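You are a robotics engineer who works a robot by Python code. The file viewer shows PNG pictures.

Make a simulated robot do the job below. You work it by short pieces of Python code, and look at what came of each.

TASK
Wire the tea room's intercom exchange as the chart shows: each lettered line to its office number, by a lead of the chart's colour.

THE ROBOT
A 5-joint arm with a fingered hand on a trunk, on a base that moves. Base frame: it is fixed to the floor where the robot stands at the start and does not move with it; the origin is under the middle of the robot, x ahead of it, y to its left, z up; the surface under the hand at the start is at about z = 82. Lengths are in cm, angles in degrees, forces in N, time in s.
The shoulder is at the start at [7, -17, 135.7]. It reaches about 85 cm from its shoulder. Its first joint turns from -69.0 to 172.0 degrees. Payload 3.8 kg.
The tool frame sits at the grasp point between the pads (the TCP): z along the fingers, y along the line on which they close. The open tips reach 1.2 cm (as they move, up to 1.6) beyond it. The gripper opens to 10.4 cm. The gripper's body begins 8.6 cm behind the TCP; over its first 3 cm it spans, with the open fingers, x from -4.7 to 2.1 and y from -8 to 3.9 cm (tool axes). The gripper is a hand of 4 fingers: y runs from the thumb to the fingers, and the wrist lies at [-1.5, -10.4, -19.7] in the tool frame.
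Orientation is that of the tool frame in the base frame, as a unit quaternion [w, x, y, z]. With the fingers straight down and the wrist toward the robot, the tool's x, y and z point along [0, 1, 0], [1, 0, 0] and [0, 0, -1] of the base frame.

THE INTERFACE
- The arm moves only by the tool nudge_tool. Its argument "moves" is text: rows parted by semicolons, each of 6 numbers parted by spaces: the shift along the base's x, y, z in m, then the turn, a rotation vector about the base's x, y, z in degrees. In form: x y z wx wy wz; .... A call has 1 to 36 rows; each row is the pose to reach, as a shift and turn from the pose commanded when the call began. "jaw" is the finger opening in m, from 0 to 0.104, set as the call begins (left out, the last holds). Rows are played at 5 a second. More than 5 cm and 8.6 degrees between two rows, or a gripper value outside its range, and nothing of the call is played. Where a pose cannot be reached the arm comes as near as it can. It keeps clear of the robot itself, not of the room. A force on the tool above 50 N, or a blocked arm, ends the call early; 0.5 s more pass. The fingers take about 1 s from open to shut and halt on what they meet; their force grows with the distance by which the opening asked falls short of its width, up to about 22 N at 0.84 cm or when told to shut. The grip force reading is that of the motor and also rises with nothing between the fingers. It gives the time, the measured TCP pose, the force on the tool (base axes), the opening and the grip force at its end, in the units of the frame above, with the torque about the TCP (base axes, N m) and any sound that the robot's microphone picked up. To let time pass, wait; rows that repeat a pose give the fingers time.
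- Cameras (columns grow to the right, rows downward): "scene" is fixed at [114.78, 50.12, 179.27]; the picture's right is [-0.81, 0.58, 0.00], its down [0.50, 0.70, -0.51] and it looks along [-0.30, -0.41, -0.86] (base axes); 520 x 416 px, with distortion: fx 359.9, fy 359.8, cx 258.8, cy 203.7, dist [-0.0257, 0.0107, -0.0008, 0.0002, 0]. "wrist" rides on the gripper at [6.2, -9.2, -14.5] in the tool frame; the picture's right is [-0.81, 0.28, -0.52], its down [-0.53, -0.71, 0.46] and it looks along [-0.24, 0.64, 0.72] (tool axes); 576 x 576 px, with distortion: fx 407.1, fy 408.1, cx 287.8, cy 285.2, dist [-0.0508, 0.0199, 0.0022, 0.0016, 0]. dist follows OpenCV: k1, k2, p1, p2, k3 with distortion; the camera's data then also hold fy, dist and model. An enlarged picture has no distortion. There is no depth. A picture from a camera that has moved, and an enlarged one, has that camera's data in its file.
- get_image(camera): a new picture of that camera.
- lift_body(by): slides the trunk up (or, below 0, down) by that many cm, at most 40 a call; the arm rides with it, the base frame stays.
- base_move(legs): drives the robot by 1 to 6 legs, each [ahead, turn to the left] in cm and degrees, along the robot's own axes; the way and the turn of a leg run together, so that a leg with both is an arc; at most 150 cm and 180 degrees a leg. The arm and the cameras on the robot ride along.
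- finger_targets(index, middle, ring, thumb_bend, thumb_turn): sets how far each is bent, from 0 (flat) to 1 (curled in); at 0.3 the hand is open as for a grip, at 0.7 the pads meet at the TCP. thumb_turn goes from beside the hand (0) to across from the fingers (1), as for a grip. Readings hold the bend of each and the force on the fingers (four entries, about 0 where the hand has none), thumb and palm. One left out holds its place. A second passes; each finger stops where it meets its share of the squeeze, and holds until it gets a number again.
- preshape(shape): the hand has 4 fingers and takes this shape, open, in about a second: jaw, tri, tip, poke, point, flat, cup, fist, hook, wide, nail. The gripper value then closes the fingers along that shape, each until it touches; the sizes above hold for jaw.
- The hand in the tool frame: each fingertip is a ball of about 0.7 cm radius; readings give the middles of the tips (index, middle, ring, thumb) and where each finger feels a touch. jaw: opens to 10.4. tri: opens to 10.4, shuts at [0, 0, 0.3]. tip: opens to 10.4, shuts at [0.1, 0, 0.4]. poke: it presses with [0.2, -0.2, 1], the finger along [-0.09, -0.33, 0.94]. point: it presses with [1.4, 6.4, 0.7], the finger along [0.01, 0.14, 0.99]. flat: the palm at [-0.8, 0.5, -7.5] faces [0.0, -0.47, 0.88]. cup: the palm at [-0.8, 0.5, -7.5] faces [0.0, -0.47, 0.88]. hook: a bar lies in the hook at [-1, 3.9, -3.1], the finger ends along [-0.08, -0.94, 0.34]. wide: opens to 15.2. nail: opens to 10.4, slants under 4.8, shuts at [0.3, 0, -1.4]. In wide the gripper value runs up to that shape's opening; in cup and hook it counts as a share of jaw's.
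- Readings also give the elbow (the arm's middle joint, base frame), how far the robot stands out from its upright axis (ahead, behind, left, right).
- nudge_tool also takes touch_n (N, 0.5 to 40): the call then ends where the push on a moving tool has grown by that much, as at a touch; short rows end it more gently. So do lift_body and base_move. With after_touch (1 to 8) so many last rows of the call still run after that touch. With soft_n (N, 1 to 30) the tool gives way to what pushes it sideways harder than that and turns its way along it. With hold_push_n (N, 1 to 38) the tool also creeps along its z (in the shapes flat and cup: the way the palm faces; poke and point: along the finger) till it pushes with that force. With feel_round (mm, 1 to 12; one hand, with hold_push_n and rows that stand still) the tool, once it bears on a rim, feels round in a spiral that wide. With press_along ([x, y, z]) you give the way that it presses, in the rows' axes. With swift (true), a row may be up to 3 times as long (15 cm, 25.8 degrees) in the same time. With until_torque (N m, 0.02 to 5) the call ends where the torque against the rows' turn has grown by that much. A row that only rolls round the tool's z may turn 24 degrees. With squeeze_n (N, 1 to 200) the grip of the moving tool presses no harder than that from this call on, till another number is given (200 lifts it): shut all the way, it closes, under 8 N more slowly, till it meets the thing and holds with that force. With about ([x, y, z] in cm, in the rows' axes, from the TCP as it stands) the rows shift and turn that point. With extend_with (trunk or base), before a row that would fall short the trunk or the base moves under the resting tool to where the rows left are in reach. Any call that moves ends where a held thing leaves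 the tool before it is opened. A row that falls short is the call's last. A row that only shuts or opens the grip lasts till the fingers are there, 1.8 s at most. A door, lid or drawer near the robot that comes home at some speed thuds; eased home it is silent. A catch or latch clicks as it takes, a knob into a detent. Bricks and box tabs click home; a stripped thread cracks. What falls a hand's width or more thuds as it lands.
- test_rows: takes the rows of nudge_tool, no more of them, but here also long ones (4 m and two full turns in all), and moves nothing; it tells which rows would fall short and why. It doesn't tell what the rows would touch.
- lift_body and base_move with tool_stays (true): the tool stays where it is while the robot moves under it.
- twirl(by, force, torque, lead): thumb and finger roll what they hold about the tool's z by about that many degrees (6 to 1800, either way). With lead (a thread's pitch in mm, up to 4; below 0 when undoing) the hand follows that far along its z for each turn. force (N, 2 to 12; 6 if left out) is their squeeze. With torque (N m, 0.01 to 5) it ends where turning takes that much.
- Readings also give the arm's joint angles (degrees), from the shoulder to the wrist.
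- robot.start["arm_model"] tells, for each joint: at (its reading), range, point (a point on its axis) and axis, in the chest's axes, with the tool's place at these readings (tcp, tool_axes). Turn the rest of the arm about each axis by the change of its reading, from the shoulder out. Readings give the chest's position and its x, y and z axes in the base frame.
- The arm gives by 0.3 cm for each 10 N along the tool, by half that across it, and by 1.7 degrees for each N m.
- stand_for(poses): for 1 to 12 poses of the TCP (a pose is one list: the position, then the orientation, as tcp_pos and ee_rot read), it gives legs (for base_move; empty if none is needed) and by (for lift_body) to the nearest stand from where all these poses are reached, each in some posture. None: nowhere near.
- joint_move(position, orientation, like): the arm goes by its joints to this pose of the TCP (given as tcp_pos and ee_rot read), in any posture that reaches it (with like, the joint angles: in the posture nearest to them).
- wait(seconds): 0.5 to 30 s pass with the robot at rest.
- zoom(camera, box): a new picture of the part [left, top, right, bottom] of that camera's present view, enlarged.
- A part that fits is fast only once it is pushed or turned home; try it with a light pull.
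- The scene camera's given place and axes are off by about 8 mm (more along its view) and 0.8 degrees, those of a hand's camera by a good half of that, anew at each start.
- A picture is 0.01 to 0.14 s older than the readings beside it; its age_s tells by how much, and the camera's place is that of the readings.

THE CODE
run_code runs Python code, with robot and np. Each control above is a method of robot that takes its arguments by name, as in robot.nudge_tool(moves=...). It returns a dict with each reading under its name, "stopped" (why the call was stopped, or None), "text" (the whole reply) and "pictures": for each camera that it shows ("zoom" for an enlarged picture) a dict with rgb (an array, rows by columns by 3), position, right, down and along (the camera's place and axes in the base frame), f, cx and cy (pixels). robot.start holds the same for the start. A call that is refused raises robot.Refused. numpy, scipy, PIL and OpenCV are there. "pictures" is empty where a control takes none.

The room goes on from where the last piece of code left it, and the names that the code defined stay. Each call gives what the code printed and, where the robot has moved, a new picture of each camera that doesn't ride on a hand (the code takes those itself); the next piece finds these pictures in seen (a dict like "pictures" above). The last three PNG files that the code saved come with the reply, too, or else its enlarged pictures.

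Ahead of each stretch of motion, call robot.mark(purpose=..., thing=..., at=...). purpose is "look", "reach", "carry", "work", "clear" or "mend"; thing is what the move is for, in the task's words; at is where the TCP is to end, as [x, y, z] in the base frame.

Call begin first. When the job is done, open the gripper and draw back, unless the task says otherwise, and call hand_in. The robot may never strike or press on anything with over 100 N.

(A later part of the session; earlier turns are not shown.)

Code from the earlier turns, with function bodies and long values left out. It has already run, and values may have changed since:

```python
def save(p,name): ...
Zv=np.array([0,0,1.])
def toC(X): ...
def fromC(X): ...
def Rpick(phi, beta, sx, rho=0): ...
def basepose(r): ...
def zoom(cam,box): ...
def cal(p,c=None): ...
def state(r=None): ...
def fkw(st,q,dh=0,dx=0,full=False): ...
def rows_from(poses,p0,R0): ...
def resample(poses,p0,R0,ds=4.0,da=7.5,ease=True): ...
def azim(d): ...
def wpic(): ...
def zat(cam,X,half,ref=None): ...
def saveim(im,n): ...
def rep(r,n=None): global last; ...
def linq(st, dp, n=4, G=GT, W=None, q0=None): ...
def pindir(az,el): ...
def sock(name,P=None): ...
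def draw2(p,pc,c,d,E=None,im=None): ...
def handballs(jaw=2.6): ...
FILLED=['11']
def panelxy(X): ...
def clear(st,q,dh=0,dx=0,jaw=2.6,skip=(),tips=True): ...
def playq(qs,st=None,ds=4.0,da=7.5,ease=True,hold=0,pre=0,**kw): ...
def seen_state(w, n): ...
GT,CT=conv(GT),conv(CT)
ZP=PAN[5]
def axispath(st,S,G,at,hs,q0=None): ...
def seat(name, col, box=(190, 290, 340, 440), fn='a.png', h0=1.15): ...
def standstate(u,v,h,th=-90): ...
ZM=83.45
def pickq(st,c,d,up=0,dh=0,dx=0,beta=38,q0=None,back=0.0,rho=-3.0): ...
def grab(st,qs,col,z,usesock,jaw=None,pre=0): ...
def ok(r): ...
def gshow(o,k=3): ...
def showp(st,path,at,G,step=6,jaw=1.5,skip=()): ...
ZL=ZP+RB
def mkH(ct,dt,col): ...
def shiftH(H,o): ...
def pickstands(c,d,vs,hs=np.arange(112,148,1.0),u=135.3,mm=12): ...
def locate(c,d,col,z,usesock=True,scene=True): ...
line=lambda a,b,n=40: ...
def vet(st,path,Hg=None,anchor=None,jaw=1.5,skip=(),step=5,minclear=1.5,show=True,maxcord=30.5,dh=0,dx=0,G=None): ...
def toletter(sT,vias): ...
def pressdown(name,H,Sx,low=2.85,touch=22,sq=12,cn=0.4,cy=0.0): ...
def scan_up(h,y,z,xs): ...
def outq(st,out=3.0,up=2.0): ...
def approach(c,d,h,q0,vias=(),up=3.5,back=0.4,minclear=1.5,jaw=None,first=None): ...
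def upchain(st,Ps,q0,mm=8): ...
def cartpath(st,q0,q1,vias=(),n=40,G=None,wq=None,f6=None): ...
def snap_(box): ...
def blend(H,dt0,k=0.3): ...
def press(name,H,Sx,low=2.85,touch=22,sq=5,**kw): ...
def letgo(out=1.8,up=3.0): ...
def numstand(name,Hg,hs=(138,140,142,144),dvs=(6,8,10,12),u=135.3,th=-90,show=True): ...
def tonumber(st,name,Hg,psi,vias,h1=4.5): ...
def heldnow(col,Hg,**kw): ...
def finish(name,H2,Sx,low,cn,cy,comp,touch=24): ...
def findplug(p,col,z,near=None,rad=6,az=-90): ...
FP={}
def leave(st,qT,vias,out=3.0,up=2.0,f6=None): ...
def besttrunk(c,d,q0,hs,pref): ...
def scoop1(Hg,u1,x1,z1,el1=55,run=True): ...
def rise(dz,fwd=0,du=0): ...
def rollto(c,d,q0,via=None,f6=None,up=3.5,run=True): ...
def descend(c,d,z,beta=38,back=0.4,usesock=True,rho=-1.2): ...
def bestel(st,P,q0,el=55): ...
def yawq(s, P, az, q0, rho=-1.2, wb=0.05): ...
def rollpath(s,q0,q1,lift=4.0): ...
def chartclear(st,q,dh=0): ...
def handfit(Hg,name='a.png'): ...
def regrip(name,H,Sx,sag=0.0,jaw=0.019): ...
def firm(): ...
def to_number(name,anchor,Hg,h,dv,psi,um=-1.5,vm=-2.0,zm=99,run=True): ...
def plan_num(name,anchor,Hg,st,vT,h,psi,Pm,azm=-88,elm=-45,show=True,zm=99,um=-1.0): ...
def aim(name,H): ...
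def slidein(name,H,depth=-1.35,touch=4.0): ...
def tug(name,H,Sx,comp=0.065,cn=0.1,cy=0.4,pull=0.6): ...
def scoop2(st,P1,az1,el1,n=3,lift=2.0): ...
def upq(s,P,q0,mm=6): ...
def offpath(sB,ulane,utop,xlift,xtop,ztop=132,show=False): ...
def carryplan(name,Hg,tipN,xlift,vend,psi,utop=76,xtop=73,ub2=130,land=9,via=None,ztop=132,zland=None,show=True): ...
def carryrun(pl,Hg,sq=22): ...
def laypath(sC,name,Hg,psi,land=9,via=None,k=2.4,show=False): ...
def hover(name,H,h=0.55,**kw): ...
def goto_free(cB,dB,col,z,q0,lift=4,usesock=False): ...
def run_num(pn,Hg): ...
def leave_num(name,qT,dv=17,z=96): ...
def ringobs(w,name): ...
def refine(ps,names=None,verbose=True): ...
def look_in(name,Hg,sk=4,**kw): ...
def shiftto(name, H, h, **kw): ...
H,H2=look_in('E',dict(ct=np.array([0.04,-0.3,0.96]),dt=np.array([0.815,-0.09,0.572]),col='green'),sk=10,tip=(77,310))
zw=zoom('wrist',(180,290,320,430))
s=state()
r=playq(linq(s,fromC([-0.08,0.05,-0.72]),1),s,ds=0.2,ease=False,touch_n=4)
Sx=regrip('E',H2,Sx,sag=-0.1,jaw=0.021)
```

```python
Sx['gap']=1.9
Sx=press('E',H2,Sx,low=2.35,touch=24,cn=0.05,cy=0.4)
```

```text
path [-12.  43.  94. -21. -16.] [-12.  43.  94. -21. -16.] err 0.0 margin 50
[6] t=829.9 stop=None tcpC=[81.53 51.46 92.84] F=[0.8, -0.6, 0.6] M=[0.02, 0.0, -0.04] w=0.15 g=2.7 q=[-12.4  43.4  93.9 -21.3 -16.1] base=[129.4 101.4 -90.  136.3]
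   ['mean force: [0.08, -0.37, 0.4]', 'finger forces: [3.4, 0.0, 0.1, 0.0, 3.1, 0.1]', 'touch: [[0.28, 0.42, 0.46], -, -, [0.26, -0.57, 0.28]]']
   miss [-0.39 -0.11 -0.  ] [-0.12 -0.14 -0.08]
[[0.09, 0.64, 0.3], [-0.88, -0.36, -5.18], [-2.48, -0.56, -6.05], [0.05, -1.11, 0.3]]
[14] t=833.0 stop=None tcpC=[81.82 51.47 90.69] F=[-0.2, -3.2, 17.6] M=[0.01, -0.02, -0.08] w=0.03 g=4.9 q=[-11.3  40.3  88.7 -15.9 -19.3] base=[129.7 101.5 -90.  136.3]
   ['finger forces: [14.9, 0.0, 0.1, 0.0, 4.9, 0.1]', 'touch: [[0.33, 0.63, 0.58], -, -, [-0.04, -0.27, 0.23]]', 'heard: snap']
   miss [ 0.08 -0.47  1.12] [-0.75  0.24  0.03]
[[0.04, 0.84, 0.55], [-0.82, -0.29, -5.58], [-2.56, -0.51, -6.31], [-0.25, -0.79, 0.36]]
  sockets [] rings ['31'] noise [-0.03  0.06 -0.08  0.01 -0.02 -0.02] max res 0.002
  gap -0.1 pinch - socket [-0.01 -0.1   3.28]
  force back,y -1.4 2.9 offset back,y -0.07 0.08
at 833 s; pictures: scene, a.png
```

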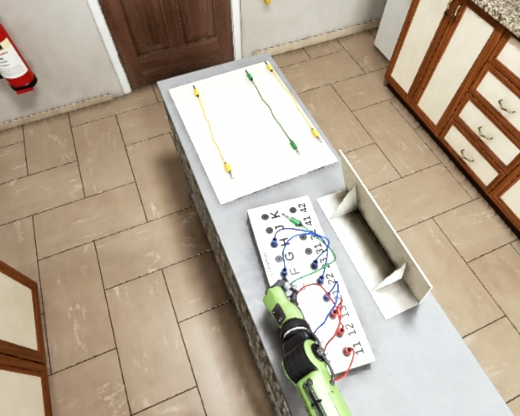

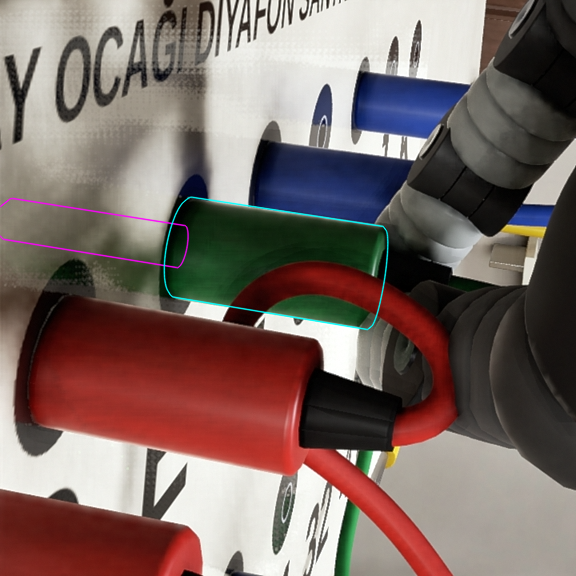

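```python
Sy=tug('E',H2,Sx,comp=0.06)
FILLED.append('E')
robot.mark(purpose='clear',thing='green lead, plug in line E',at=list(np.round(sock('E')+Zv*9,1)))
letgo(2.5,4)
zs=zat('scene',fromC([74,40,87.6]),45); cB,dB,E=findplug(zs,'green',ZL,near=fromC([72.5,33.5,ZL]),rad=3.5,az=-60); saveim(draw2(zs,cal(zs),cB,dB),'a.png')
pickstands(cB,dB,np.arange(58,80,2.0),u=129.4)
```

```text
[7] t=834.6 stop=None tcpC=[81.71 51.38 91.38] F=[-1.2, -1.6, 0.0] M=[0.0, 0.01, -0.02] w=0.0 g=4.9 q=[-11.7  41.4  91.  -18.8 -17.9] base=[129.3 101.3 -90.  136.3]
   ['mean force: [-1.3, -2.24, 0.31]', 'finger forces: [3.5, 0.0, 0.0, 0.0, 2.7, 0.0]', 'touch: [[0.31, 0.26, 0.17], -, -, [0.29, -0.28, 0.12]]']
   miss [-0.36  0.3  -1.18] [ 0.58 -0.38 -0.19]
  sockets [] rings ['31'] noise [ 0.02 -0.01 -0.03  0.   -0.01  0.01] max res 0.001
  gap -0.02 pinch - socket [-0.14 -0.17  4.02]
[5] t=836.9 stop=None tcpC=[83.62 52.98 95.26] F=[-0.3, 0.2, -0.7] M=[0.01, 0.01, 0.03] w=2.47 g=0.1 q=[-18.8  49.6 101.6 -20.5 -13.1] base=[129.4 101.4 -90.  136.3]
   ['finger forces: [0.1, 0.0, 0.0, 0.0, 0.0, 0.1]']
   miss [-0.05  0.1   0.01] [-0.01  0.19 -0.2 ]
  found [71.9  34.14 87.66] az -57.5 [115, 83, 81, 68, 47]
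   v60 h147 (147-147) m37 q[-29.  47.  51.  21. 111.]
   v62 h146 (145-146) m37 q[-29.  48.  54.  18. 112.]
   v64 h144 (143-145) m35 q[-31.  51.  60.  13. 115.]
   v66 h142 (142-143) m34 q[-32.  54.  65.   9. 119.]
   v68 h140 (139-140) m33 q[-33.  58.  69.   5. 122.]
   v70 h138 (137-138) m32 q[-34.  61.  73.   2. 125.]
   v72 h135 (135-135) m30 q[-36.  66.  77.  -1. 131.]
   v74 h133 (132-133) m30 q[-36.  70.  79.  -4. 134.]
   v76 h130 (130-130) m27 q[-39.  77.  82.  -6. 142.]
at 837 s; pictures: scene, b.png, a.png
```

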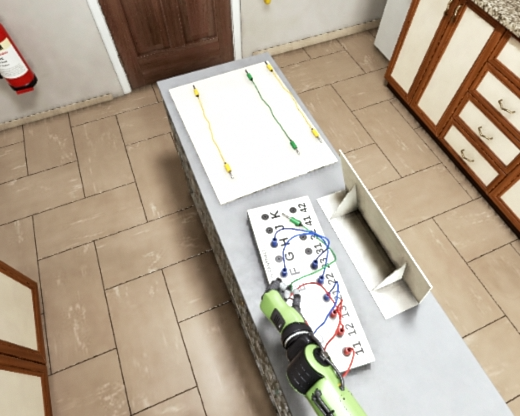

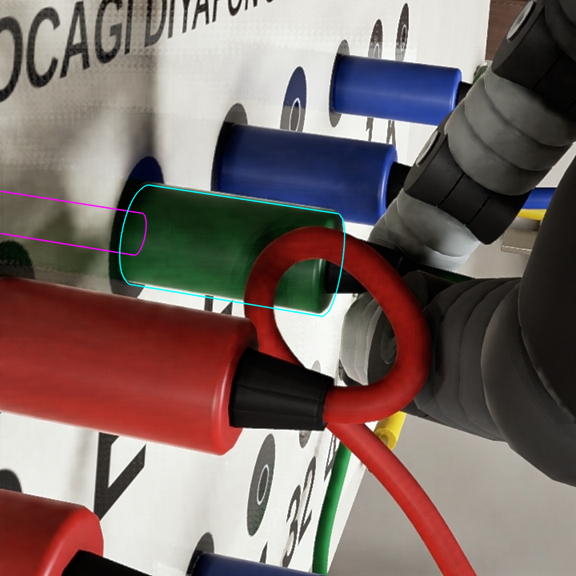

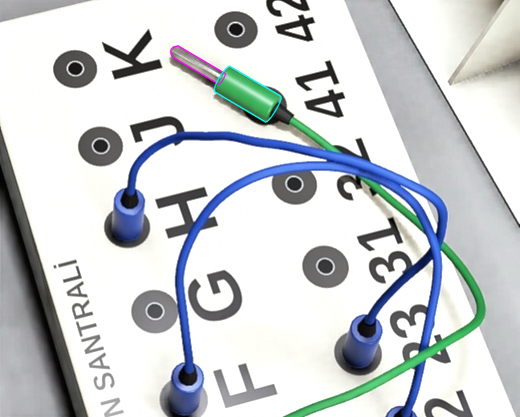

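```python
s=standstate(129.4,66,142); q_,ep,er=pickq(s,cB,dB,-0.2,q0=np.array([-32,54,65,9,119.]),back=0.4,rho=-1.0); print(q_.round(),er.round(1),clear(s,q_,tips=False),chartclear(s,q_))
p_,R_=fkw(s,q_); hb=handballs(2.6); X=p_+hb[:,:3]@R_.T
print({k:round(float((np.hypot(np.maximum(np.linalg.norm((X-sock(k))[:,:2],axis=1)-0.75,0),np.maximum(X[:,2]-ZP-4.3,0))-hb[:,3]).min()),1) for k in ('23','22','H','F')})
robot.mark(purpose='reach',thing='green lead, plug for office 31',at=list(np.round(cB,1)))
rise(1.5,fwd=0,du=3)
r=robot.lift_body(by=round(142-basepose(last)[3],1)); rep(r)
r=robot.base_move(legs=[[round(basepose(last)[1]-66,1),0]]); rep(r)
st=state(); qP,ep,er=pickq(st,cB,dB,3.5,q0=q_,back=0.4,rho=-1.0); print(qP.round(),er.round(1))
p2=rollpath(st,st['q'],qP,lift=4); vet(st,p2,jaw=2.6,step=5)
```

```text
[-32.  54.  64.  11. 117.] [ 0.5  0.8 -0. ] ('panel', 0.7, 13) (np.float64(9.2), np.int64(18))
{'23': 3.7, '22': 5.6, 'H': 5.5, 'F': 8.2}
  vet {'cl': 3.4, 'cord': 0.0, 'tip': 99.0, 'dq': 0.4, 'm': 37.4} OK
[1] t=837.6 stop=None tcpC=[86.53 53.05 96.85] F=[0.3, 0.7, -0.6] M=[0.01, 0.01, -0.05] w=2.47 g=0.3 q=[-20.8  50.7 106.5 -20.6 -12.3] base=[129.4 101.3 -90.  136.3]
   ['finger forces: [0.0, 0.0, 0.1, 0.0, 0.0, 0.0]']
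   miss [-0.16  0.1  -0.03] [ 0.06 -0.26  0.  ]
[None] t=838.8 stop=None tcpC=[ 86.47  52.95 102.67] F=[-0.2, -0.5, -0.4] M=[0.01, -0.05, 0.03] w=2.47 g=0.0 q=[-20.8  50.7 106.6 -20.6 -12.3] base=[129.3 101.3 -90.  142.1]
   ['finger forces: [0.0, 0.0, 0.1, 0.0, 0.1, 0.0]']
[None] t=841.3 stop=None tcpC=[ 86.23  17.74 102.79] F=[-0.1, -1.1, 0.1] M=[0.03, 0.02, -0.02] w=2.47 g=0.1 q=[-20.9  50.8 106.7 -20.7 -12.2] base=[129.2  65.8 -90.3 142. ]
   ['finger forces: [0.1, 0.0, 0.1, 0.1, 0.0, 0.0]']
[-39.  62.  68.  14. 125.] [ 3.4  6.1 -0.2]
    [-27.  59. 105. -16.   5.] [ 83.7  19.6 100.8] az-16 el-81 ('panel', 13.1, 6) m 39 
    [-32.  65. 102. -12.  22.] [82.  22.1 99.1] az1 el-71 ('panel', 10.9, 6) m 34 
    [-36.  69.  98.  -8.  39.] [80.6 24.2 97.7] az1 el-60 ('panel', 9.3, 6) m 30 
    [-37.  70.  94.  -4.  56.] [79.6 25.6 96.6] az-5 el-47 ('panel', 8.2, 6) m 29 
    [-38.  70.  89.   1.  73.] [78.4 26.8 95.7] az-13 el-34 ('panel', 7.4, 6) m 28 
    [-39.  69.  83.   5.  90.] [76.4 28.4 94.7] az-23 el-22 ('panel', 6.6, 6) m 27 
    [-39.  67.  76.   9. 107.] [74.  30.8 93.3] az-36 el-10 ('panel', 5.5, 6) m 27 
    [-39.  62.  68.  14. 125.] [71.7 34.5 91.2] az-51 el0 ('panel', 3.4, 0) m 27 
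  vet {'cl': 3.4, 'cord': 0.0, 'tip': 99.0, 'dq': 3.5, 'm': 26.8} OK
at 841 s; pictures: scene
```

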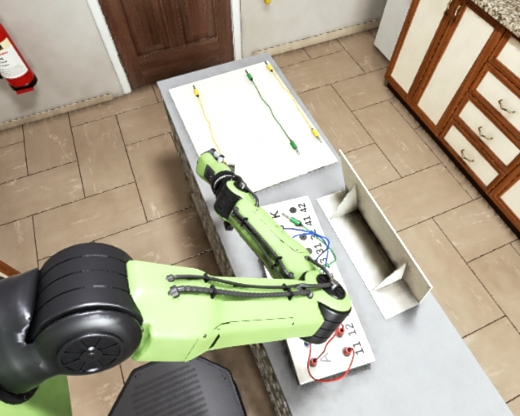

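```python
CAMT=np.array([6.2,-9.2,-14.5])
for q in p2[::4]+[p2[-1]]:
    p,R=fkw(st,q); print(toC(p).round(),'cam',toC(p+R@CAMT).round(),'wrist',toC(p+R@np.array([-1.5,-10.4,-19.7])).round(),'thumb base',toC(p+R@np.array([0,-4,-8])).round())
```

```text
[ 86.  18. 102.] cam [ 91.  35. 105.] wrist [ 89.  37. 114.] thumb base [ 88.  26. 107.]
[ 84.  20. 101.] cam [ 90.  37. 105.] wrist [ 87.  38. 114.] thumb base [ 86.  28. 106.]
[ 83.  22. 100.] cam [ 88.  39. 106.] wrist [ 85.  39. 114.] thumb base [ 84.  29. 105.]
[82. 24. 99.] cam [ 87.  39. 106.] wrist [ 82.  40. 114.] thumb base [ 83.  30. 105.]
[81. 25. 98.] cam [ 87.  40. 107.] wrist [ 81.  41. 114.] thumb base [ 81.  31. 104.]
[80. 26. 97.] cam [ 86.  40. 108.] wrist [ 79.  41. 113.] thumb base [ 80.  32. 104.]
[79. 27. 96.] cam [ 85.  39. 108.] wrist [ 77.  42. 113.] thumb base [ 79.  33. 103.]
[77. 28. 96.] cam [ 83.  39. 109.] wrist [ 75.  44. 112.] thumb base [ 77.  34. 102.]
[75. 30. 95.] cam [ 80.  40. 109.] wrist [ 73.  46. 111.] thumb base [ 75.  36. 101.]
[73. 32. 93.] cam [ 77.  41. 109.] wrist [ 71.  48. 109.] thumb base [ 72.  38. 100.]
[72. 35. 92.] cam [ 75.  43. 108.] wrist [ 70.  51. 107.] thumb base [71. 41. 99.]
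at 841 s; pictures: none, as the robot has not moved
```

```python
r=playq(p2,st,jaw=0.026,squeeze_n=8)
c3,d3=locate(cB,dB,'green',ZL,usesock=True); save(wpic(),'b.png')
st,qs,e=descend(c3,d3,ZL,rho=-0.8)
```

```text
[19] t=845.4 stop=None tcpC=[71.4  34.69 91.86] F=[-0.2, 1.3, -0.4] M=[-0.01, -0.03, 0.01] w=2.47 g=0.0 q=[-38.8  62.1  67.8  14.4 124.4] base=[129.2  65.8 -90.3 142.1]
   ['finger forces: [0.0, 0.0, 0.0, 0.1, 0.0, 0.0]']
   miss [-0.12 -0.06 -0.07] [-0.3  -0.12 -0.03]
  scores [85, 85, 85, 85, 85, 50, 50, 40, 33]
  fit: edges [array([28, 13, 15,  5])] cost 1.0 dims 
  moved by [0.   0.04 0.  ] 0.2 now [71.9  34.19 87.67] -57.2
  from 3.36 side 0.03 [-32.  54.  63.  12. 116.] roll -1.0 yaw 1.6 pitch -0.0 ('panel', 0.7, 13) margin 34
at 846 s; pictures: scene, a.png, b.png
```

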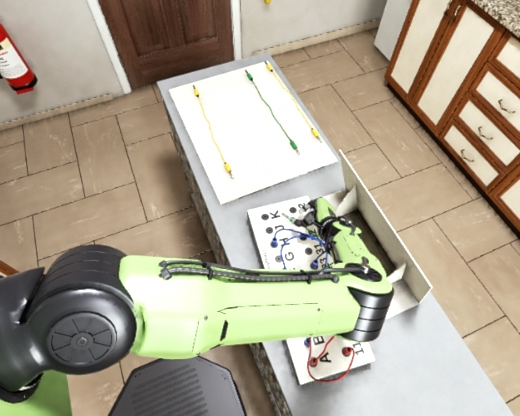

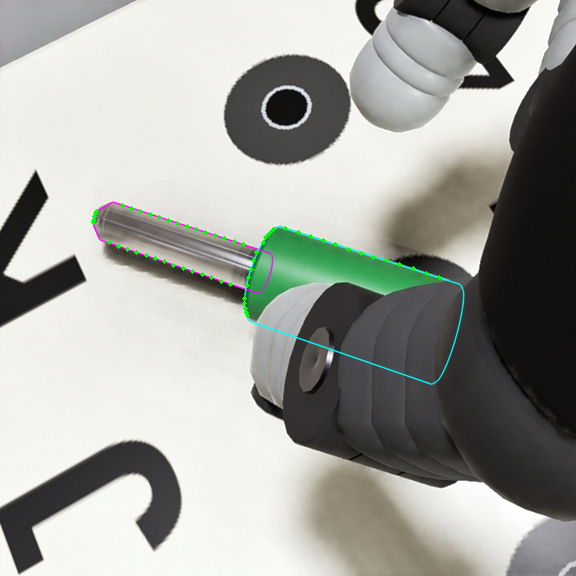

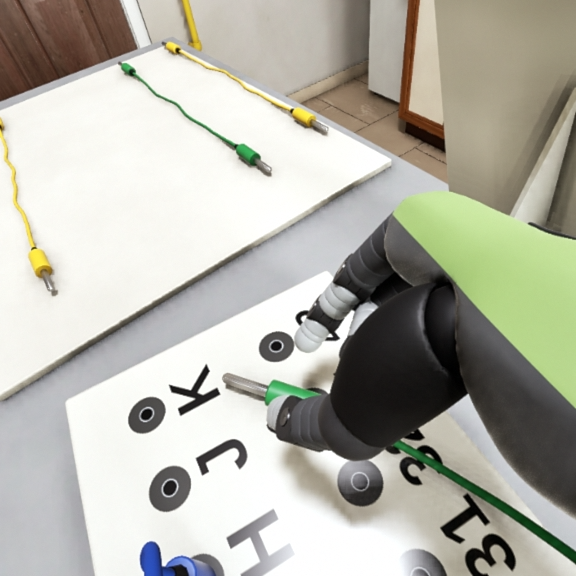

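```python
ct,dt=grab(st,qs,'green',ZL,True)
Hg=mkH(ct,dt,'green'); st=state()
numstand('31',Hg,hs=(142,),dvs=(6,8,10,12),u=129.2,th=-90.3)
pn=plan_num('31','E',Hg,st,53,142,12,[72.5,40,97.5],zm=97.5)
```

```text
[17] t=849.0 stop=stopped in row 15: the force on the tool changed by as much as was asked; the commanded pose now lies on the row's line, as far along as the tool got tcpC=[71.59 34.68 88.18] F=[0.1, 0.9, 0.2] M=[0.03, 0.02, -0.01] w=2.71 g=0.1 q=[-31.8  53.7  63.6  11.3 115.8] base=[129.3  65.8 -90.3 142. ]
   ['finger forces: [0.4, 0.0, 0.0, 0.0, 0.0, 0.0]', 'touch: [[-0.53, 2.05, 1.03], -, -, -]', "stopped in row 15: the force on the tool changed by as much as was asked; the commanded pose now lies on the row's line, as far along as the tool got"]
[[0.04, 1.86, 0.37], [-0.83, -0.4, -4.79], [-2.54, -0.73, -5.5], [-0.04, -2.05, 0.38]]
  grip point over the axis -0.25 rho -0.8
[5] t=850.5 stop=None tcpC=[71.67 34.54 88.11] F=[-0.6, 0.3, 2.3] M=[-0.01, -0.04, 0.05] w=0.98 g=8.2 q=[-31.7  53.6  63.7  11.2 115.7] base=[129.3  65.8 -90.3 142. ]
   ['mean force: [-1.08, 0.21, 4.75]', 'finger forces: [8.4, 0.0, 0.0, 0.0, 9.6, 0.0]', 'touch: [[-0.04, 0.85, 0.48], -, -, [0.03, -0.95, 0.5]]']
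   miss [ 0.06 -0.2   0.02] [-0.06 -0.18  0.15]
[[0.07, 1.22, 0.37], [-0.78, -0.37, -5.14], [-2.56, -0.67, -5.87], [0.12, -1.34, 0.32]] contacts outward [0.15 0.2 ]
  sockets ['42', 'J', 'K'] rings ['32'] noise [ 0.06  0.25  0.06 -0.04  0.02 -0.01] max res 0.01
  scores [85, 85, 85, 85, 50, 39, 36, 34, 33, 30]
  fit: edges [array([28, 14, 14,  5])] cost 0.9 dims 
  in hand [ 0.1  -0.07  0.73] [ 0.79 -0.    0.61] angle 37.7 height -0.01 0.004
  depth -0.25
   (142, 49.6, 14.0, 16, 0.0, ('H', 2.8, 10), array([-33.,  46.,  90., -99.,  71.]))
   (142, 51.6, 12.0, 14, 0.0, ('panel', 3.0, 1), array([ -28.,   45.,   87., -101.,   69.]))
   (142, 53.6, 8.0, 12, 0.0, ('panel', 3.0, 1), array([ -22.,   44.,   82., -103.,   67.]))
   (142, 55.6, 2.0, 9, 0.0, ('panel', 3.0, 1), array([ -14.,   43.,   76., -106.,   66.]))
    [-38.  61.  73.   8. 123.] [73.9 32.7 90.9] az-51 el0 ('panel', 3.2, 0) m 28  tip4.3 cord23
    [-39.  63.  83.  -3. 122.] [76.6 30.5 92. ] az-51 el-3 ('panel', 4.3, 0) m 27  tip5.1 cord23
    [-39.  64.  93. -22. 120.] [76.9 30.2 92.4] az-56 el-12 ('panel', 4.7, 6) m 27  tip4.8 cord23
    [-40.  65. 102. -49. 116.] [75.  32.9 93.5] az-67 el-26 ('H', 4.9, 6) m 26  tip4.7 cord21
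    [-40.  65. 111. -84. 108.] [72.5 40.  97.5] az-88 el-46 ('H', 7.6, 6) m 26  tip7.3 cord19
  vet {'cl': 0.5, 'cord': 23.3, 'tip': 1.5, 'dq': 4.7, 'm': 26.2} OK
  vet {'cl': 9.2, 'cord': 28.5, 'tip': 7.3, 'dq': 0.0, 'm': 26.2} OK
    [-42.  65. 112. -87. 102.] [71.9 30.1 97.5] az-90 el-54 ('panel', 9.2, 6) m 24  tip6.9 cord27
    [-43.  65. 112. -90.  96.] [71.5 33.  97.5] az-92 el-62 ('H', 9.1, 6) m 23  tip6.5 cord25
    [-43.  63. 111. -94.  90.] [71.3 35.4 97.5] az-96 el-69 ('H', 8.4, 6) m 21  tip6.3 cord24
    [-43.  61. 110. -97.  84.] [71.3 37.8 97.4] az-102 el-76 ('H', 8.2, 6) m 18  tip6.0 cord22
    [ -41.   59.  109. -100.   78.] [71.5 39.7 97.2] az-110 el-81 ('H', 8.0, 7) m 15  tip5.6 cord21
    [ -39.   56.  106. -103.   73.] [71.7 41.3 96.7] az-128 el-86 ('23', 6.9, 6) m 12  tip5.2 cord20
    [ -36.   53.  103. -106.   68.] [72.1 42.7 96.2] az140 el-88 ('23', 5.8, 6) m 9  tip4.6 cord19
    [ -35.   51.   99. -101.   69.] [72.1 43.8 93.6] az142 el-90 ('23', 3.2, 6) m 14  tip2.0 cord17
  vet {'cl': 3.2, 'cord': 28.1, 'tip': 2.0, 'dq': 1.5, 'm': 9.2} OK
at 850 s; pictures: scene, b.png
```

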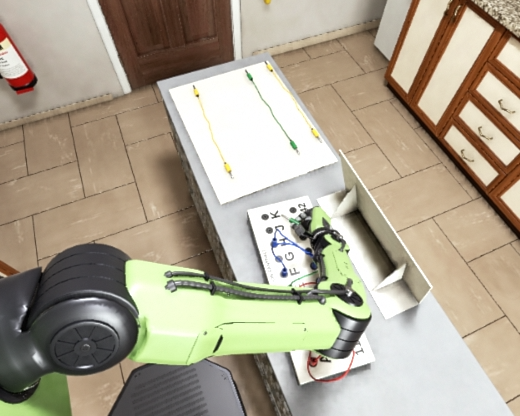

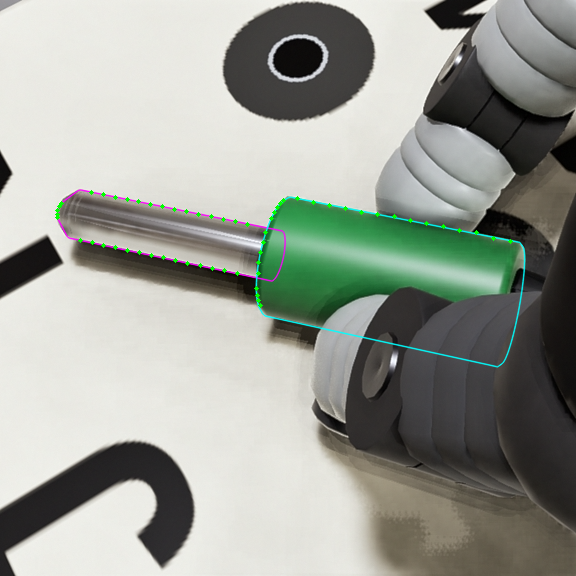

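```python
for q in pn['p1'][::5]+[pn['p1'][-1]]:
    p,R=fkw(st,q); print(toC(p).round(),'cam',toC(p+R@CAMT).round(),'wrist',toC(p+R@np.array([-1.5,-10.4,-19.7])).round(),'thumb base',toC(p+R@np.array([0,-4,-8])).round())
```

```text
[72. 35. 89.] cam [ 76.  43. 104.] wrist [ 72.  51. 104.] thumb base [72. 41. 95.]
[73. 34. 91.] cam [ 77.  42. 107.] wrist [ 72.  50. 106.] thumb base [73. 40. 98.]
[75. 32. 92.] cam [ 79.  40. 108.] wrist [ 74.  48. 108.] thumb base [75. 38. 99.]
[76. 31. 93.] cam [ 81.  39. 109.] wrist [ 76.  47. 109.] thumb base [ 77.  37. 100.]
[77. 30. 93.] cam [ 83.  37. 109.] wrist [ 79.  45. 110.] thumb base [ 78.  36. 100.]
[77. 31. 93.] cam [ 85.  36. 109.] wrist [ 81.  44. 111.] thumb base [ 79.  36. 101.]
[76. 32. 94.] cam [ 86.  35. 109.] wrist [ 84.  43. 112.] thumb base [ 79.  36. 101.]
[74. 36. 96.] cam [ 87.  35. 108.] wrist [ 86.  43. 113.] thumb base [ 79.  38. 103.]
[73. 40. 98.] cam [ 88.  36. 108.] wrist [ 88.  43. 114.] thumb base [ 79.  40. 105.]
at 850 s; pictures: none, as the robot has not moved
```

```python
def run_num(pn,Hg,sq=17):
    name=pn['name']; S=sock(name); Sc=toC(S)
    robot.mark(purpose='carry',thing=f"{Hg['col']} lead, plug for office {name}",at=list(np.round(S+Zv*7,1)))
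    if pn['dh']>2: r=robot.lift_body(by=round(pn['dh'],1)); rep(r); ok(r)
    r=playq(pn['p1'],state(),squeeze_n=sq); ok(r)
    if pn['dh']<-1 or 1<pn['dh']<=2: r=robot.lift_body(by=round(pn['dh'],1)); rep(r); ok(r)
    dv=basepose(last)[1]-pn['vT']
    if abs(dv)>1: r=robot.base_move(legs=[[round(dv,1),0]]); rep(r); ok(r)
    st=state(); P0=toC(st['p']); p2=tonumber(st,name,Hg,pn['psi'],[(0.55,[Sc[0]+pn['um'],P0[1]*0.4+Sc[1]*0.6,pn['zm']])]); assert vet(st,p2,Hg,pn['anchor'],maxcord=33.5,show=False)
    r=playq(p2,st); ok(r); print(r['fingertips'])
run_num(pn,Hg)
H,H2=look_in('31',Hg)
```

```text
[11] t=853.7 stop=None tcpC=[72.71 39.7  97.95] F=[0.4, 0.2, 1.1] M=[-0.02, 0.02, -0.02] w=0.83 g=8.0 q=[-40.   65.3 111.1 -82.9 108.2] base=[129.2  65.8 -90.3 142.1]
   ['finger forces: [7.2, 0.0, 0.0, 0.1, 6.7, 0.0]', 'touch: [[-0.02, 0.6, 0.55], -, -, [-0.04, -0.71, 0.52]]']
   miss [-0.19 -0.06 -0.23] [-0.15 -0.15  0.27]
[None] t=855.5 stop=None tcpC=[72.7  26.65 98.03] F=[-0.2, 0.6, 0.4] M=[0.03, 0.03, -0.01] w=0.83 g=7.2 q=[-40.   65.3 111.1 -82.8 108.3] base=[129.2  52.5 -90.3 142.1]
   ['finger forces: [7.0, 0.0, 0.1, 0.0, 6.8, 0.0]', 'touch: [[0.0, 0.7, 0.58], -, -, [0.03, -0.73, 0.48]]']
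  vet {'cl': 3.2, 'cord': 28.6, 'tip': 2.0, 'dq': 1.5, 'm': 9.6} OK
[9] t=858.2 stop=None tcpC=[72.66 43.41 94.03] F=[0.4, -1.0, -0.5] M=[0.01, 0.02, 0.02] w=0.94 g=7.6 q=[ -36.8   51.1   99.9 -101.5   69.7] base=[129.2  52.7 -90.3 141.9]
   ['finger forces: [7.1, 0.0, 0.1, 0.1, 6.7, 0.0]', 'touch: [[0.01, 0.7, 0.55], -, -, [-0.07, -0.69, 0.38]]']
   miss [0.27 0.32 0.14] [-0.09  0.02 -0.11]
[[0.2, 1.13, 0.5], [-0.82, -0.25, -5.92], [-2.54, -0.33, -6.7], [-0.04, -1.28, 0.18]]
  sockets ['41', '42'] rings ['G', '31', '32'] noise [ 0.04 -0.   -0.1  -0.17  0.04 -0.03] max res 0.018
  scores [66, 66, 66, 65, 65, 65, 65, 30, 27, 16]
  fit: edges [array([22, 12,  9,  5])] cost 1.4 dims 
  in hand [ 0.01 -0.16  0.75] [ 0.8  -0.03  0.6 ] angle 37.0
  tip - socket [0.46 0.38 1.99] [ 0.03 -0.01 -1.  ]
    -0.35 65 0 [0.45 0.38 1.99] [ 0.03 -0.01 -1.  ] [ 0.   -0.15  0.76]
    0 65 0 [0.45 0.39 1.99] [ 0.03 -0.01 -1.  ] [ 0.   -0.15  0.76]
    0.35 65 0 [0.45 0.39 1.99] [ 0.03 -0.01 -1.  ] [ 0.   -0.15  0.76]
  tip - socket [0.45 0.38 1.99] [ 0.03 -0.01 -1.  ] [ 0.   -0.15  0.76] [ 0.8  -0.03  0.6 ]
at 858 s; pictures: scene, a.png, b.png, c.png
```

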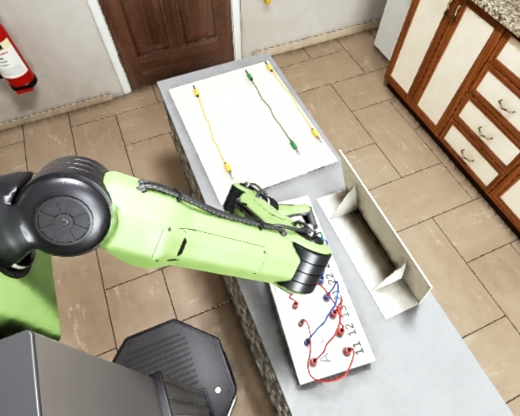

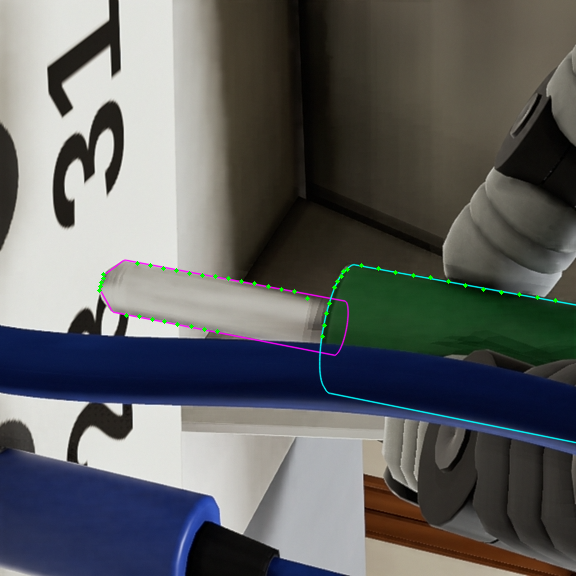

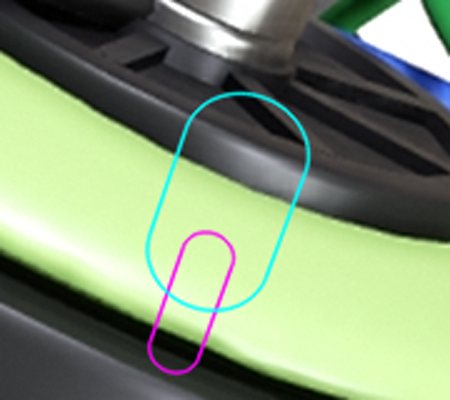

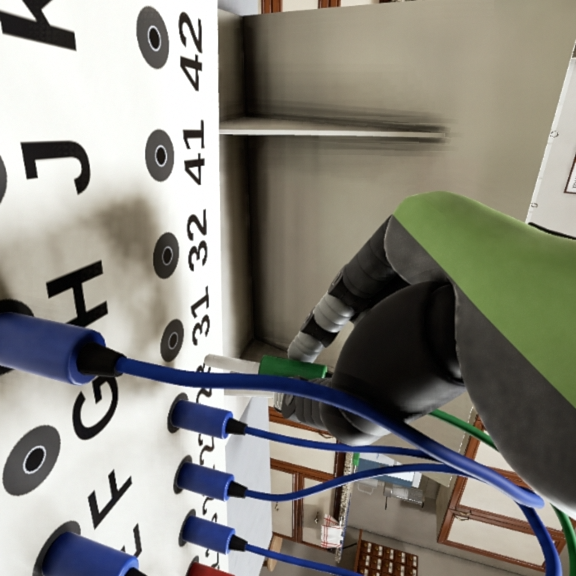

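```python
robot.mark(purpose='work',thing='green lead, plug into office 31',at=list(np.round(sock('31')+Zv*3.5,1)))
H,H2=hover('31',H2,h=0.5); aim('31',H2)
```

```text
path [ -30.   48.   93. -105.   69.] [ -27.   47.   89. -105.   69.] err 0.0 margin 10
[4] t=859.6 stop=None tcpC=[72.   42.95 92.52] F=[0.0, 0.9, -0.9] M=[0.0, 0.01, -0.05] w=0.94 g=8.0 q=[ -27.    47.    89.1 -105.    68.1] base=[129.2  52.7 -90.3 141.9]
   ['finger forces: [7.0, 0.0, 0.0, 0.0, 6.7, 0.0]', 'touch: [[-0.07, 0.77, 0.46], -, -, [-0.09, -0.72, 0.39]]']
   miss [-0.24 -0.03  0.19] [ 0.28 -0.33  0.26]
  sockets ['42'] rings ['G', '31', '32', '41'] noise [ 0.05  0.07 -0.09 -0.07  0.05 -0.05] max res 0.015
  scores [82, 82, 81, 81, 81, 36, 29, 26, 26, 25]
  fit: edges [array([28, 15, 15,  5])] cost 3.3 dims 
  in hand [ 0.02 -0.19  0.69] [ 0.79 -0.03  0.61] angle 37.3
  tip - socket [-0.12 -0.1   0.54] [ 0.    0.01 -1.  ]
    -0.35 84 32 [-0.17 -0.02  0.5 ] [ 0.01  0.   -1.  ] [-0.02 -0.11  0.81]
    0 83 62 [-0.16 -0.03  0.49] [ 0.02 -0.01 -1.  ] [-0.04 -0.08  0.86]
    0.35 83 63 [-0.18 -0.    0.49] [ 0.02 -0.   -1.  ] [-0.04 -0.07  0.87]
  tip - socket [-0.18 -0.    0.49] [ 0.02 -0.   -1.  ] [-0.04 -0.07  0.87] [ 0.8  -0.05  0.59]
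at 860 s; pictures: scene, a.png, b.png, c.png
```

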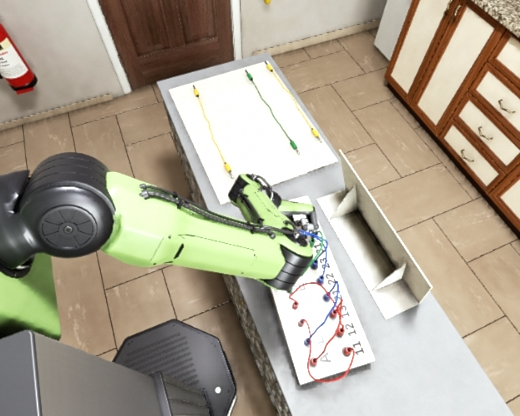

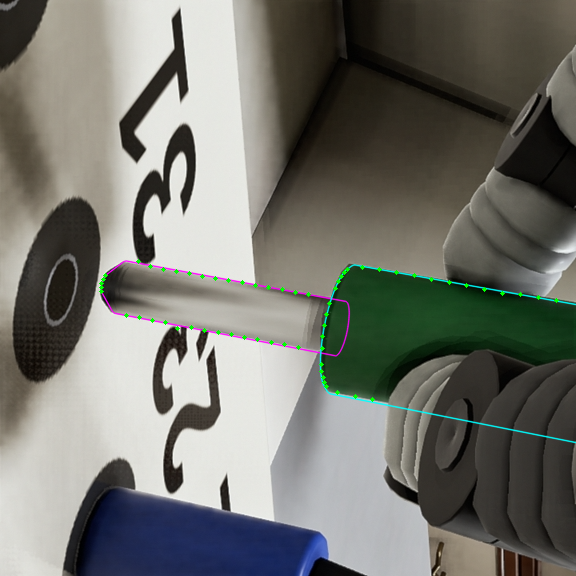

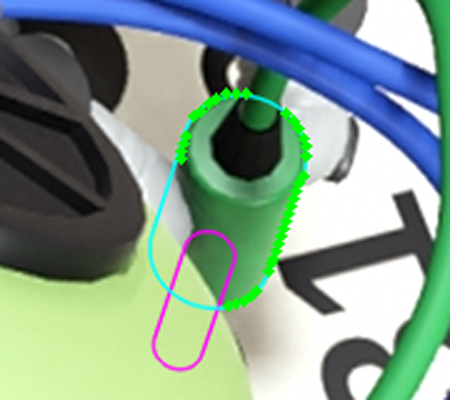

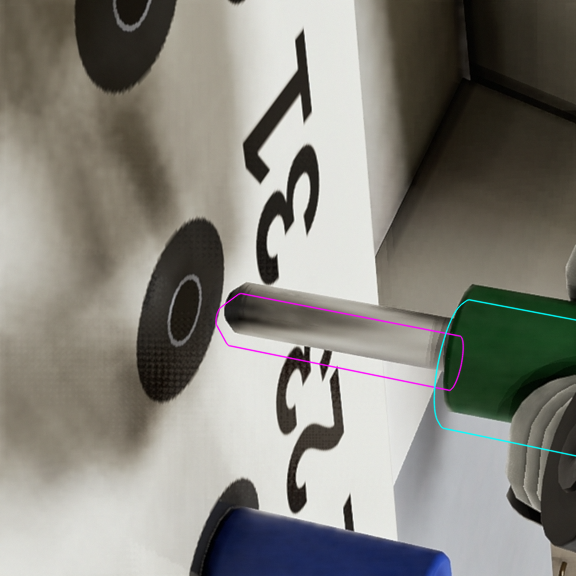

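```python
def slidein(name,H,depth=-1.3,touch=4.0):
    st=seen_state(H['w'],H['n']); S=sock(name); h0=H['tip'][2]-S[2]
    qs=axispath(st,S,H['Gt'],H['dt'],[h0-0.05,0.25,-0.3,-0.8,depth])
    p0,R0=fkw(st,st['q']); P=[fkw(st,q) for q in qs]
    rs=resample(P[:1],p0,R0,0.4,3,False)+resample(P[1:2],*P[0],0.4,3,False); rs+=resample(P[2:3],*P[1],0.19,3,False); rs+=resample(P[3:],*P[2],0.27,3,False)
    r=robot.nudge_tool(moves=rows_from(rs,p0,R0),touch_n=touch); rep(r,len(rs)); print(r['fingertips'])
    return seat(name,H['col'])
Sx=slidein('31',H2)
```

```text
path [ -25.   46.   87. -107.   69.] [ -19.   44.   78. -107.   69.] err 0.0 margin 8
[10] t=862.1 stop=None tcpC=[72.14 42.84 90.69] F=[-0.1, 0.0, 3.1] M=[0.02, 0.04, -0.01] w=0.94 g=13.6 q=[ -18.9   43.7   78.2 -106.9   69.4] base=[129.2  52.8 -90.3 142. ]
   ['finger forces: [8.7, 0.0, 0.1, 0.0, 7.9, 0.1]', 'touch: [[-0.04, 0.69, 0.52], -, -, [-0.08, -0.69, 0.33]]']
[[0.2, 1.13, 0.5], [-0.82, -0.25, -5.92], [-2.54, -0.33, -6.7], [-0.09, -1.17, 0.14]]
  sockets ['41', '42'] rings ['32'] noise [ 0.02  0.1   0.01 -0.05  0.02 -0.04] max res 0.019
  gap 1.86 pinch - socket [-0.18 -0.51  3.42]
at 862 s; pictures: scene, a.png
```

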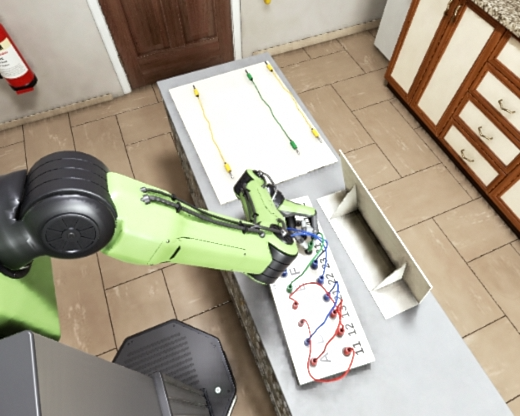

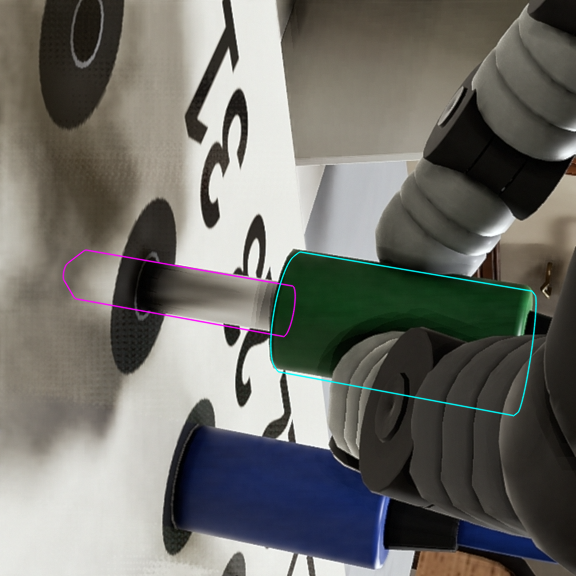

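```python
Sx=finish('31',H2,Sx,2.7,0.1,0.1,0.04)
```

```text
path [ -24.   46.   86. -107.   70.] [ -28.   47.   91. -107.   70.] err 0.0 margin 8
[5] t=864.1 stop=None tcpC=[72.43 43.36 92.93] F=[0.4, -0.2, 0.4] M=[0.0, 0.01, -0.01] w=1.81 g=0.0 q=[ -28.3   47.4   90.9 -106.6   70. ] base=[129.1  52.8 -90.3 142. ]
   ['finger forces: [0.1, 0.1, 0.0, 0.0, 0.0, 0.0]']
   miss [ 0.06 -0.06 -0.04] [-0.08  0.01  0.32]
  sockets ['32', '41', 'G'] rings ['42'] noise [ 0.12 -0.05  0.01  0.08  0.02  0.04] max res 0.019
  gap 1.86 pinch - socket [ 0.03 -0.04  5.74]
  path [ -28.   47.   90. -107.   70.] [ -28.   47.   90. -107.   70.] err 0.0 margin 8
[6] t=865.8 stop=None tcpC=[72.17 43.34 92.96] F=[-1.3, 0.1, 2.0] M=[0.02, -0.01, 0.0] w=0.01 g=5.0 q=[ -28.    47.3   90.3 -106.4   69.8] base=[129.2  52.8 -90.3 142. ]
   ['mean force: [-1.21, 0.02, 1.54]', 'finger forces: [10.3, 0.0, 0.0, 0.0, 7.1, 0.1]', 'touch: [[0.28, 0.07, 0.46], -, -, [0.08, -0.65, 0.43]]']
   miss [-0.21 -0.08  0.15] [-0.09 -0.13  0.13]
[[0.15, 0.32, 0.45], [-0.81, -0.25, -5.4], [-2.51, -0.67, -6.22], [-0.06, -1.17, 0.34]]
[12] t=868.7 stop=None tcpC=[72.19 43.23 90.72] F=[-6.8, 2.7, 18.7] M=[0.1, 0.06, -0.03] w=0.01 g=4.8 q=[ -18.6   43.4   77.1 -107.2   70.1] base=[129.2  52.8 -90.3 142. ]
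   ['finger forces: [22.7, 0.0, 0.0, 0.1, 6.9, 0.0]', 'touch: [[0.26, 0.36, 0.41], -, -, [-0.18, -0.49, 0.27]]', 'heard: snap']
   miss [-0.27 -0.09  0.8 ] [ 0.57  0.61 -0.2 ]
[[0.08, 0.58, 0.54], [-0.79, -0.25, -5.73], [-2.54, -0.47, -6.39], [-0.46, -1.03, 0.25]]
  sockets [] rings ['41', '42'] noise [-0.04 -0.06 -0.04 -0.    0.   -0.01] max res 0.003
  gap 0.18 pinch - socket [-0.07 -0.13  3.35]
  force back,y -2.3 7.0 offset back,y 0.12 0.09
at 869 s; pictures: scene, a.png
```

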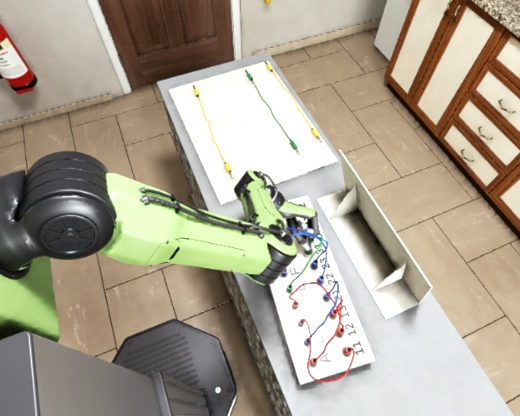

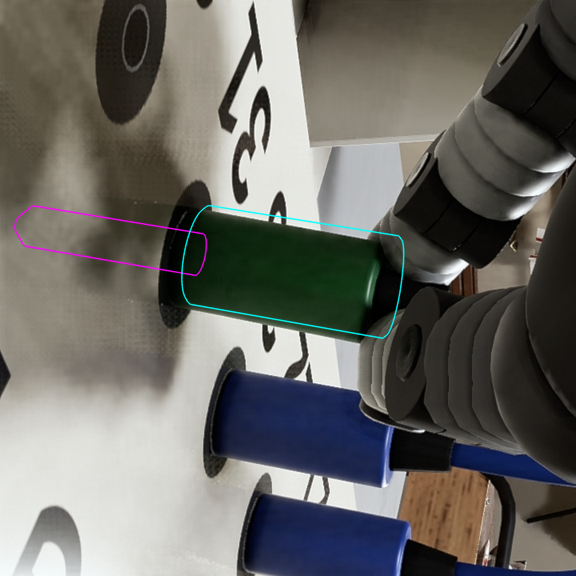

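```python
Sy=tug('31',H2,Sx,comp=0.045,cn=0.1,cy=0.1)
FILLED.append('31')
def plugclear(s,q,ks,jaw=1.5):
    p_,R_=fkw(s,q); hb=handballs(jaw); X=p_+hb[:,:3]@R_.T; out={}
    for k in ks:
        r_=np.linalg.norm((X-sock(k))[:,:2],axis=1); z=X[:,2]-ZP
        d=np.minimum(np.hypot(np.maximum(r_-0.73,0),np.maximum(z-3.0,0)),np.hypot(np.maximum(r_-0.35,0),np.maximum(z-4.3,0)))-hb[:,3]; out[k]=(round(float(d.min()),1),int(d.argmin()))
    return out
Hs=mkH(np.array([0.2,-0.1,0.85]),np.array([0.8,0,0.6]),'green')
for h,dv in ((142,6),(142,9),(138,7),(138,10),(134,13),(145,6)):
    o=numstand('32',Hs,hs=(h,),dvs=(dv,),u=129.3,show=False)
    if o: print(o[0][:5],o[0][6],plugclear(standstate(129.3,o[0][1],h),o[0][6],['41','31','H','K','J']))
# how near the panel can a plug on the mat or counter still be picked?
hb=handballs(2.0)
for u in (68,72,76):
  for az in (-55,-70,-90):
    row=[]
    for beta in (32,38):
        R_=Rpick(azim(pindir(az,0)),beta,1); vmax=None
        for v in np.arange(12,23,0.5):
            X=fromC([u,v,ZM-0.2])-R_@GT-0.4*pindir(az,0)+hb[:,:3]@R_.T; a,b_=panelxy(X); D=np.stack([np.abs(a-20.1)-24,np.abs(b_-3.0)-9.6,X[:,2]-ZP],1)
            cl=(np.linalg.norm(np.maximum(D,0),axis=1)+np.minimum(D.max(1),0)-hb[:,3]).min()
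            if cl>0.4: vmax=v
        row.append(vmax)
    print(u,az,row)
```

```text
[6] t=869.9 stop=None tcpC=[72.19 43.7  91.69] F=[-5.1, 3.4, -1.5] M=[0.03, 0.06, 0.0] w=0.01 g=5.2 q=[ -24.7   45.3   85.5 -106.5   69.8] base=[128.9  52.7 -90.3 142.1]
   ['mean force: [-5.14, 3.02, -0.36]', 'finger forces: [6.7, 0.0, 0.1, 0.1, 2.9, 0.0]', 'touch: [[0.34, 0.21, 0.31], -, -, [0.42, -0.41, 0.34]]']
   miss [ 0.14  0.33 -0.67] [-0.33 -0.75  0.07]
  sockets ['41'] rings [] noise [ 0.02 -0.   -0.04  0.01 -0.01  0.01] max res 0.001
  gap 0.18 pinch - socket [-0.06  0.19  4.31]
(142, 45.2, 14.0, 17, 0.0) [-34.  47.  89. -98.  70.] {'41': (1.3, 3), '31': (2.0, 6), 'H': (4.1, 9), 'K': (3.8, 10), 'J': (2.8, 10)}
(142, 48.2, 10.0, 14, 0.0) [ -25.   45.   84. -101.   67.] {'41': (1.0, 2), '31': (2.9, 6), 'H': (4.4, 8), 'K': (3.2, 10), 'J': (2.9, 10)}
(138, 46.2, 26.0, 4, 0.0) [-45.  55. 103. -97.  73.] {'41': (0.4, 2), '31': (2.2, 6), 'H': (3.4, 9), 'K': (4.0, 10), 'J': (2.4, 10)}
(138, 49.2, 24.0, 12, 0.0) [ -36.   52.   99. -101.   68.] {'41': (0.6, 3), '31': (2.2, 6), 'H': (3.4, 9), 'K': (3.8, 10), 'J': (2.3, 10)}
(134, 52.2, 40.0, 2, 2.8) [-44.  61. 111. -99.  69.] {'41': (-0.5, 2), '31': (2.3, 6), 'H': (2.5, 9), 'K': (4.3, 18), 'J': (2.2, 10)}
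(145, 45.2, 4.0, 17, 0.0) [-24.  43.  76. -97.  70.] {'41': (1.5, 12), '31': (3.1, 6), 'H': (5.4, 7), 'K': (3.9, 10), 'J': (4.0, 9)}
68 -55 [np.float64(21.0), np.float64(20.0)]
68 -70 [np.float64(20.5), np.float64(19.0)]
68 -90 [np.float64(19.5), np.float64(17.5)]
72 -55 [np.float64(20.5), np.float64(19.5)]
72 -70 [np.float64(20.0), np.float64(18.5)]
72 -90 [np.float64(19.0), np.float64(17.0)]
76 -55 [np.float64(20.0), np.float64(19.0)]
76 -70 [np.float64(19.5), np.float64(18.0)]
76 -90 [np.float64(18.0), np.float64(16.5)]
at 870 s; pictures: scene, b.png
```

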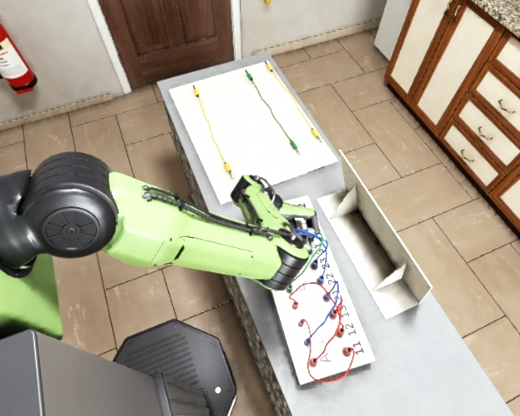

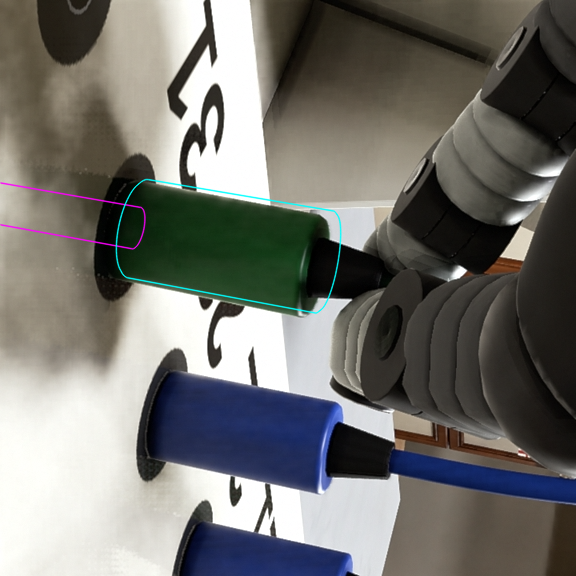

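```python
zs=zat('scene',fromC([80,-30,83.5]),25); c,d,E=findplug(zs,'yellow',ZM,near=fromC([80.35,-31.5,ZM]),rad=2.5); FP[8]=(c,d)
pickstands(c,d,np.arange(6,24,2.0),u=129.5)
rest=leave_num('31',[-10,46,92,-55,122])
save(zat('scene',fromC([75,42,95]),50),'a.png'); save(wpic(),'b.png')
```

```text
found [ 80.96 -31.53  83.45] az -92.1 [119, 118, 26, 23, 18]
   v8 h124 (123-125) m22 q[-32.  63. 117. -69. 150.]
   v10 h124 (124-125) m29 q[-26.  58. 115. -70. 142.]
   v12 h125 (124-125) m34 q[-20.  52. 110. -69. 134.]
   v14 h124 (124-125) m35 q[-15.  50. 109. -71. 130.]
   v16 h124 (123-125) m38 q[-10.  47. 106. -71. 125.]
   v18 h123 (122-124) m40 q[ -5.  45. 104. -72. 121.]
   v20 h122 (121-123) m41 q[ -0.  43. 102. -74. 117.]
   v22 h121 (120-122) m40 q[  5.  41.  99. -75. 113.]
  vet {'cl': 3.9, 'cord': 0.0, 'tip': 99.0, 'dq': 2.3, 'm': 6.4} OK
[7] t=874.6 stop=None tcpC=[72.72 36.55 94.17] F=[-0.2, -0.4, 1.1] M=[-0.02, 0.0, -0.01] w=2.47 g=0.1 q=[ -22.2   47.9   93.8 -106.8   71.4] base=[129.1  52.8 -90.3 142. ]
   ['finger forces: [0.1, 0.0, 0.0, 0.0, 0.0, 0.0]']
   miss [ 0.13 -0.2   0.17] [ 0.04  0.13 -0.18]
at 875 s; pictures: scene, a.png, b.png
```

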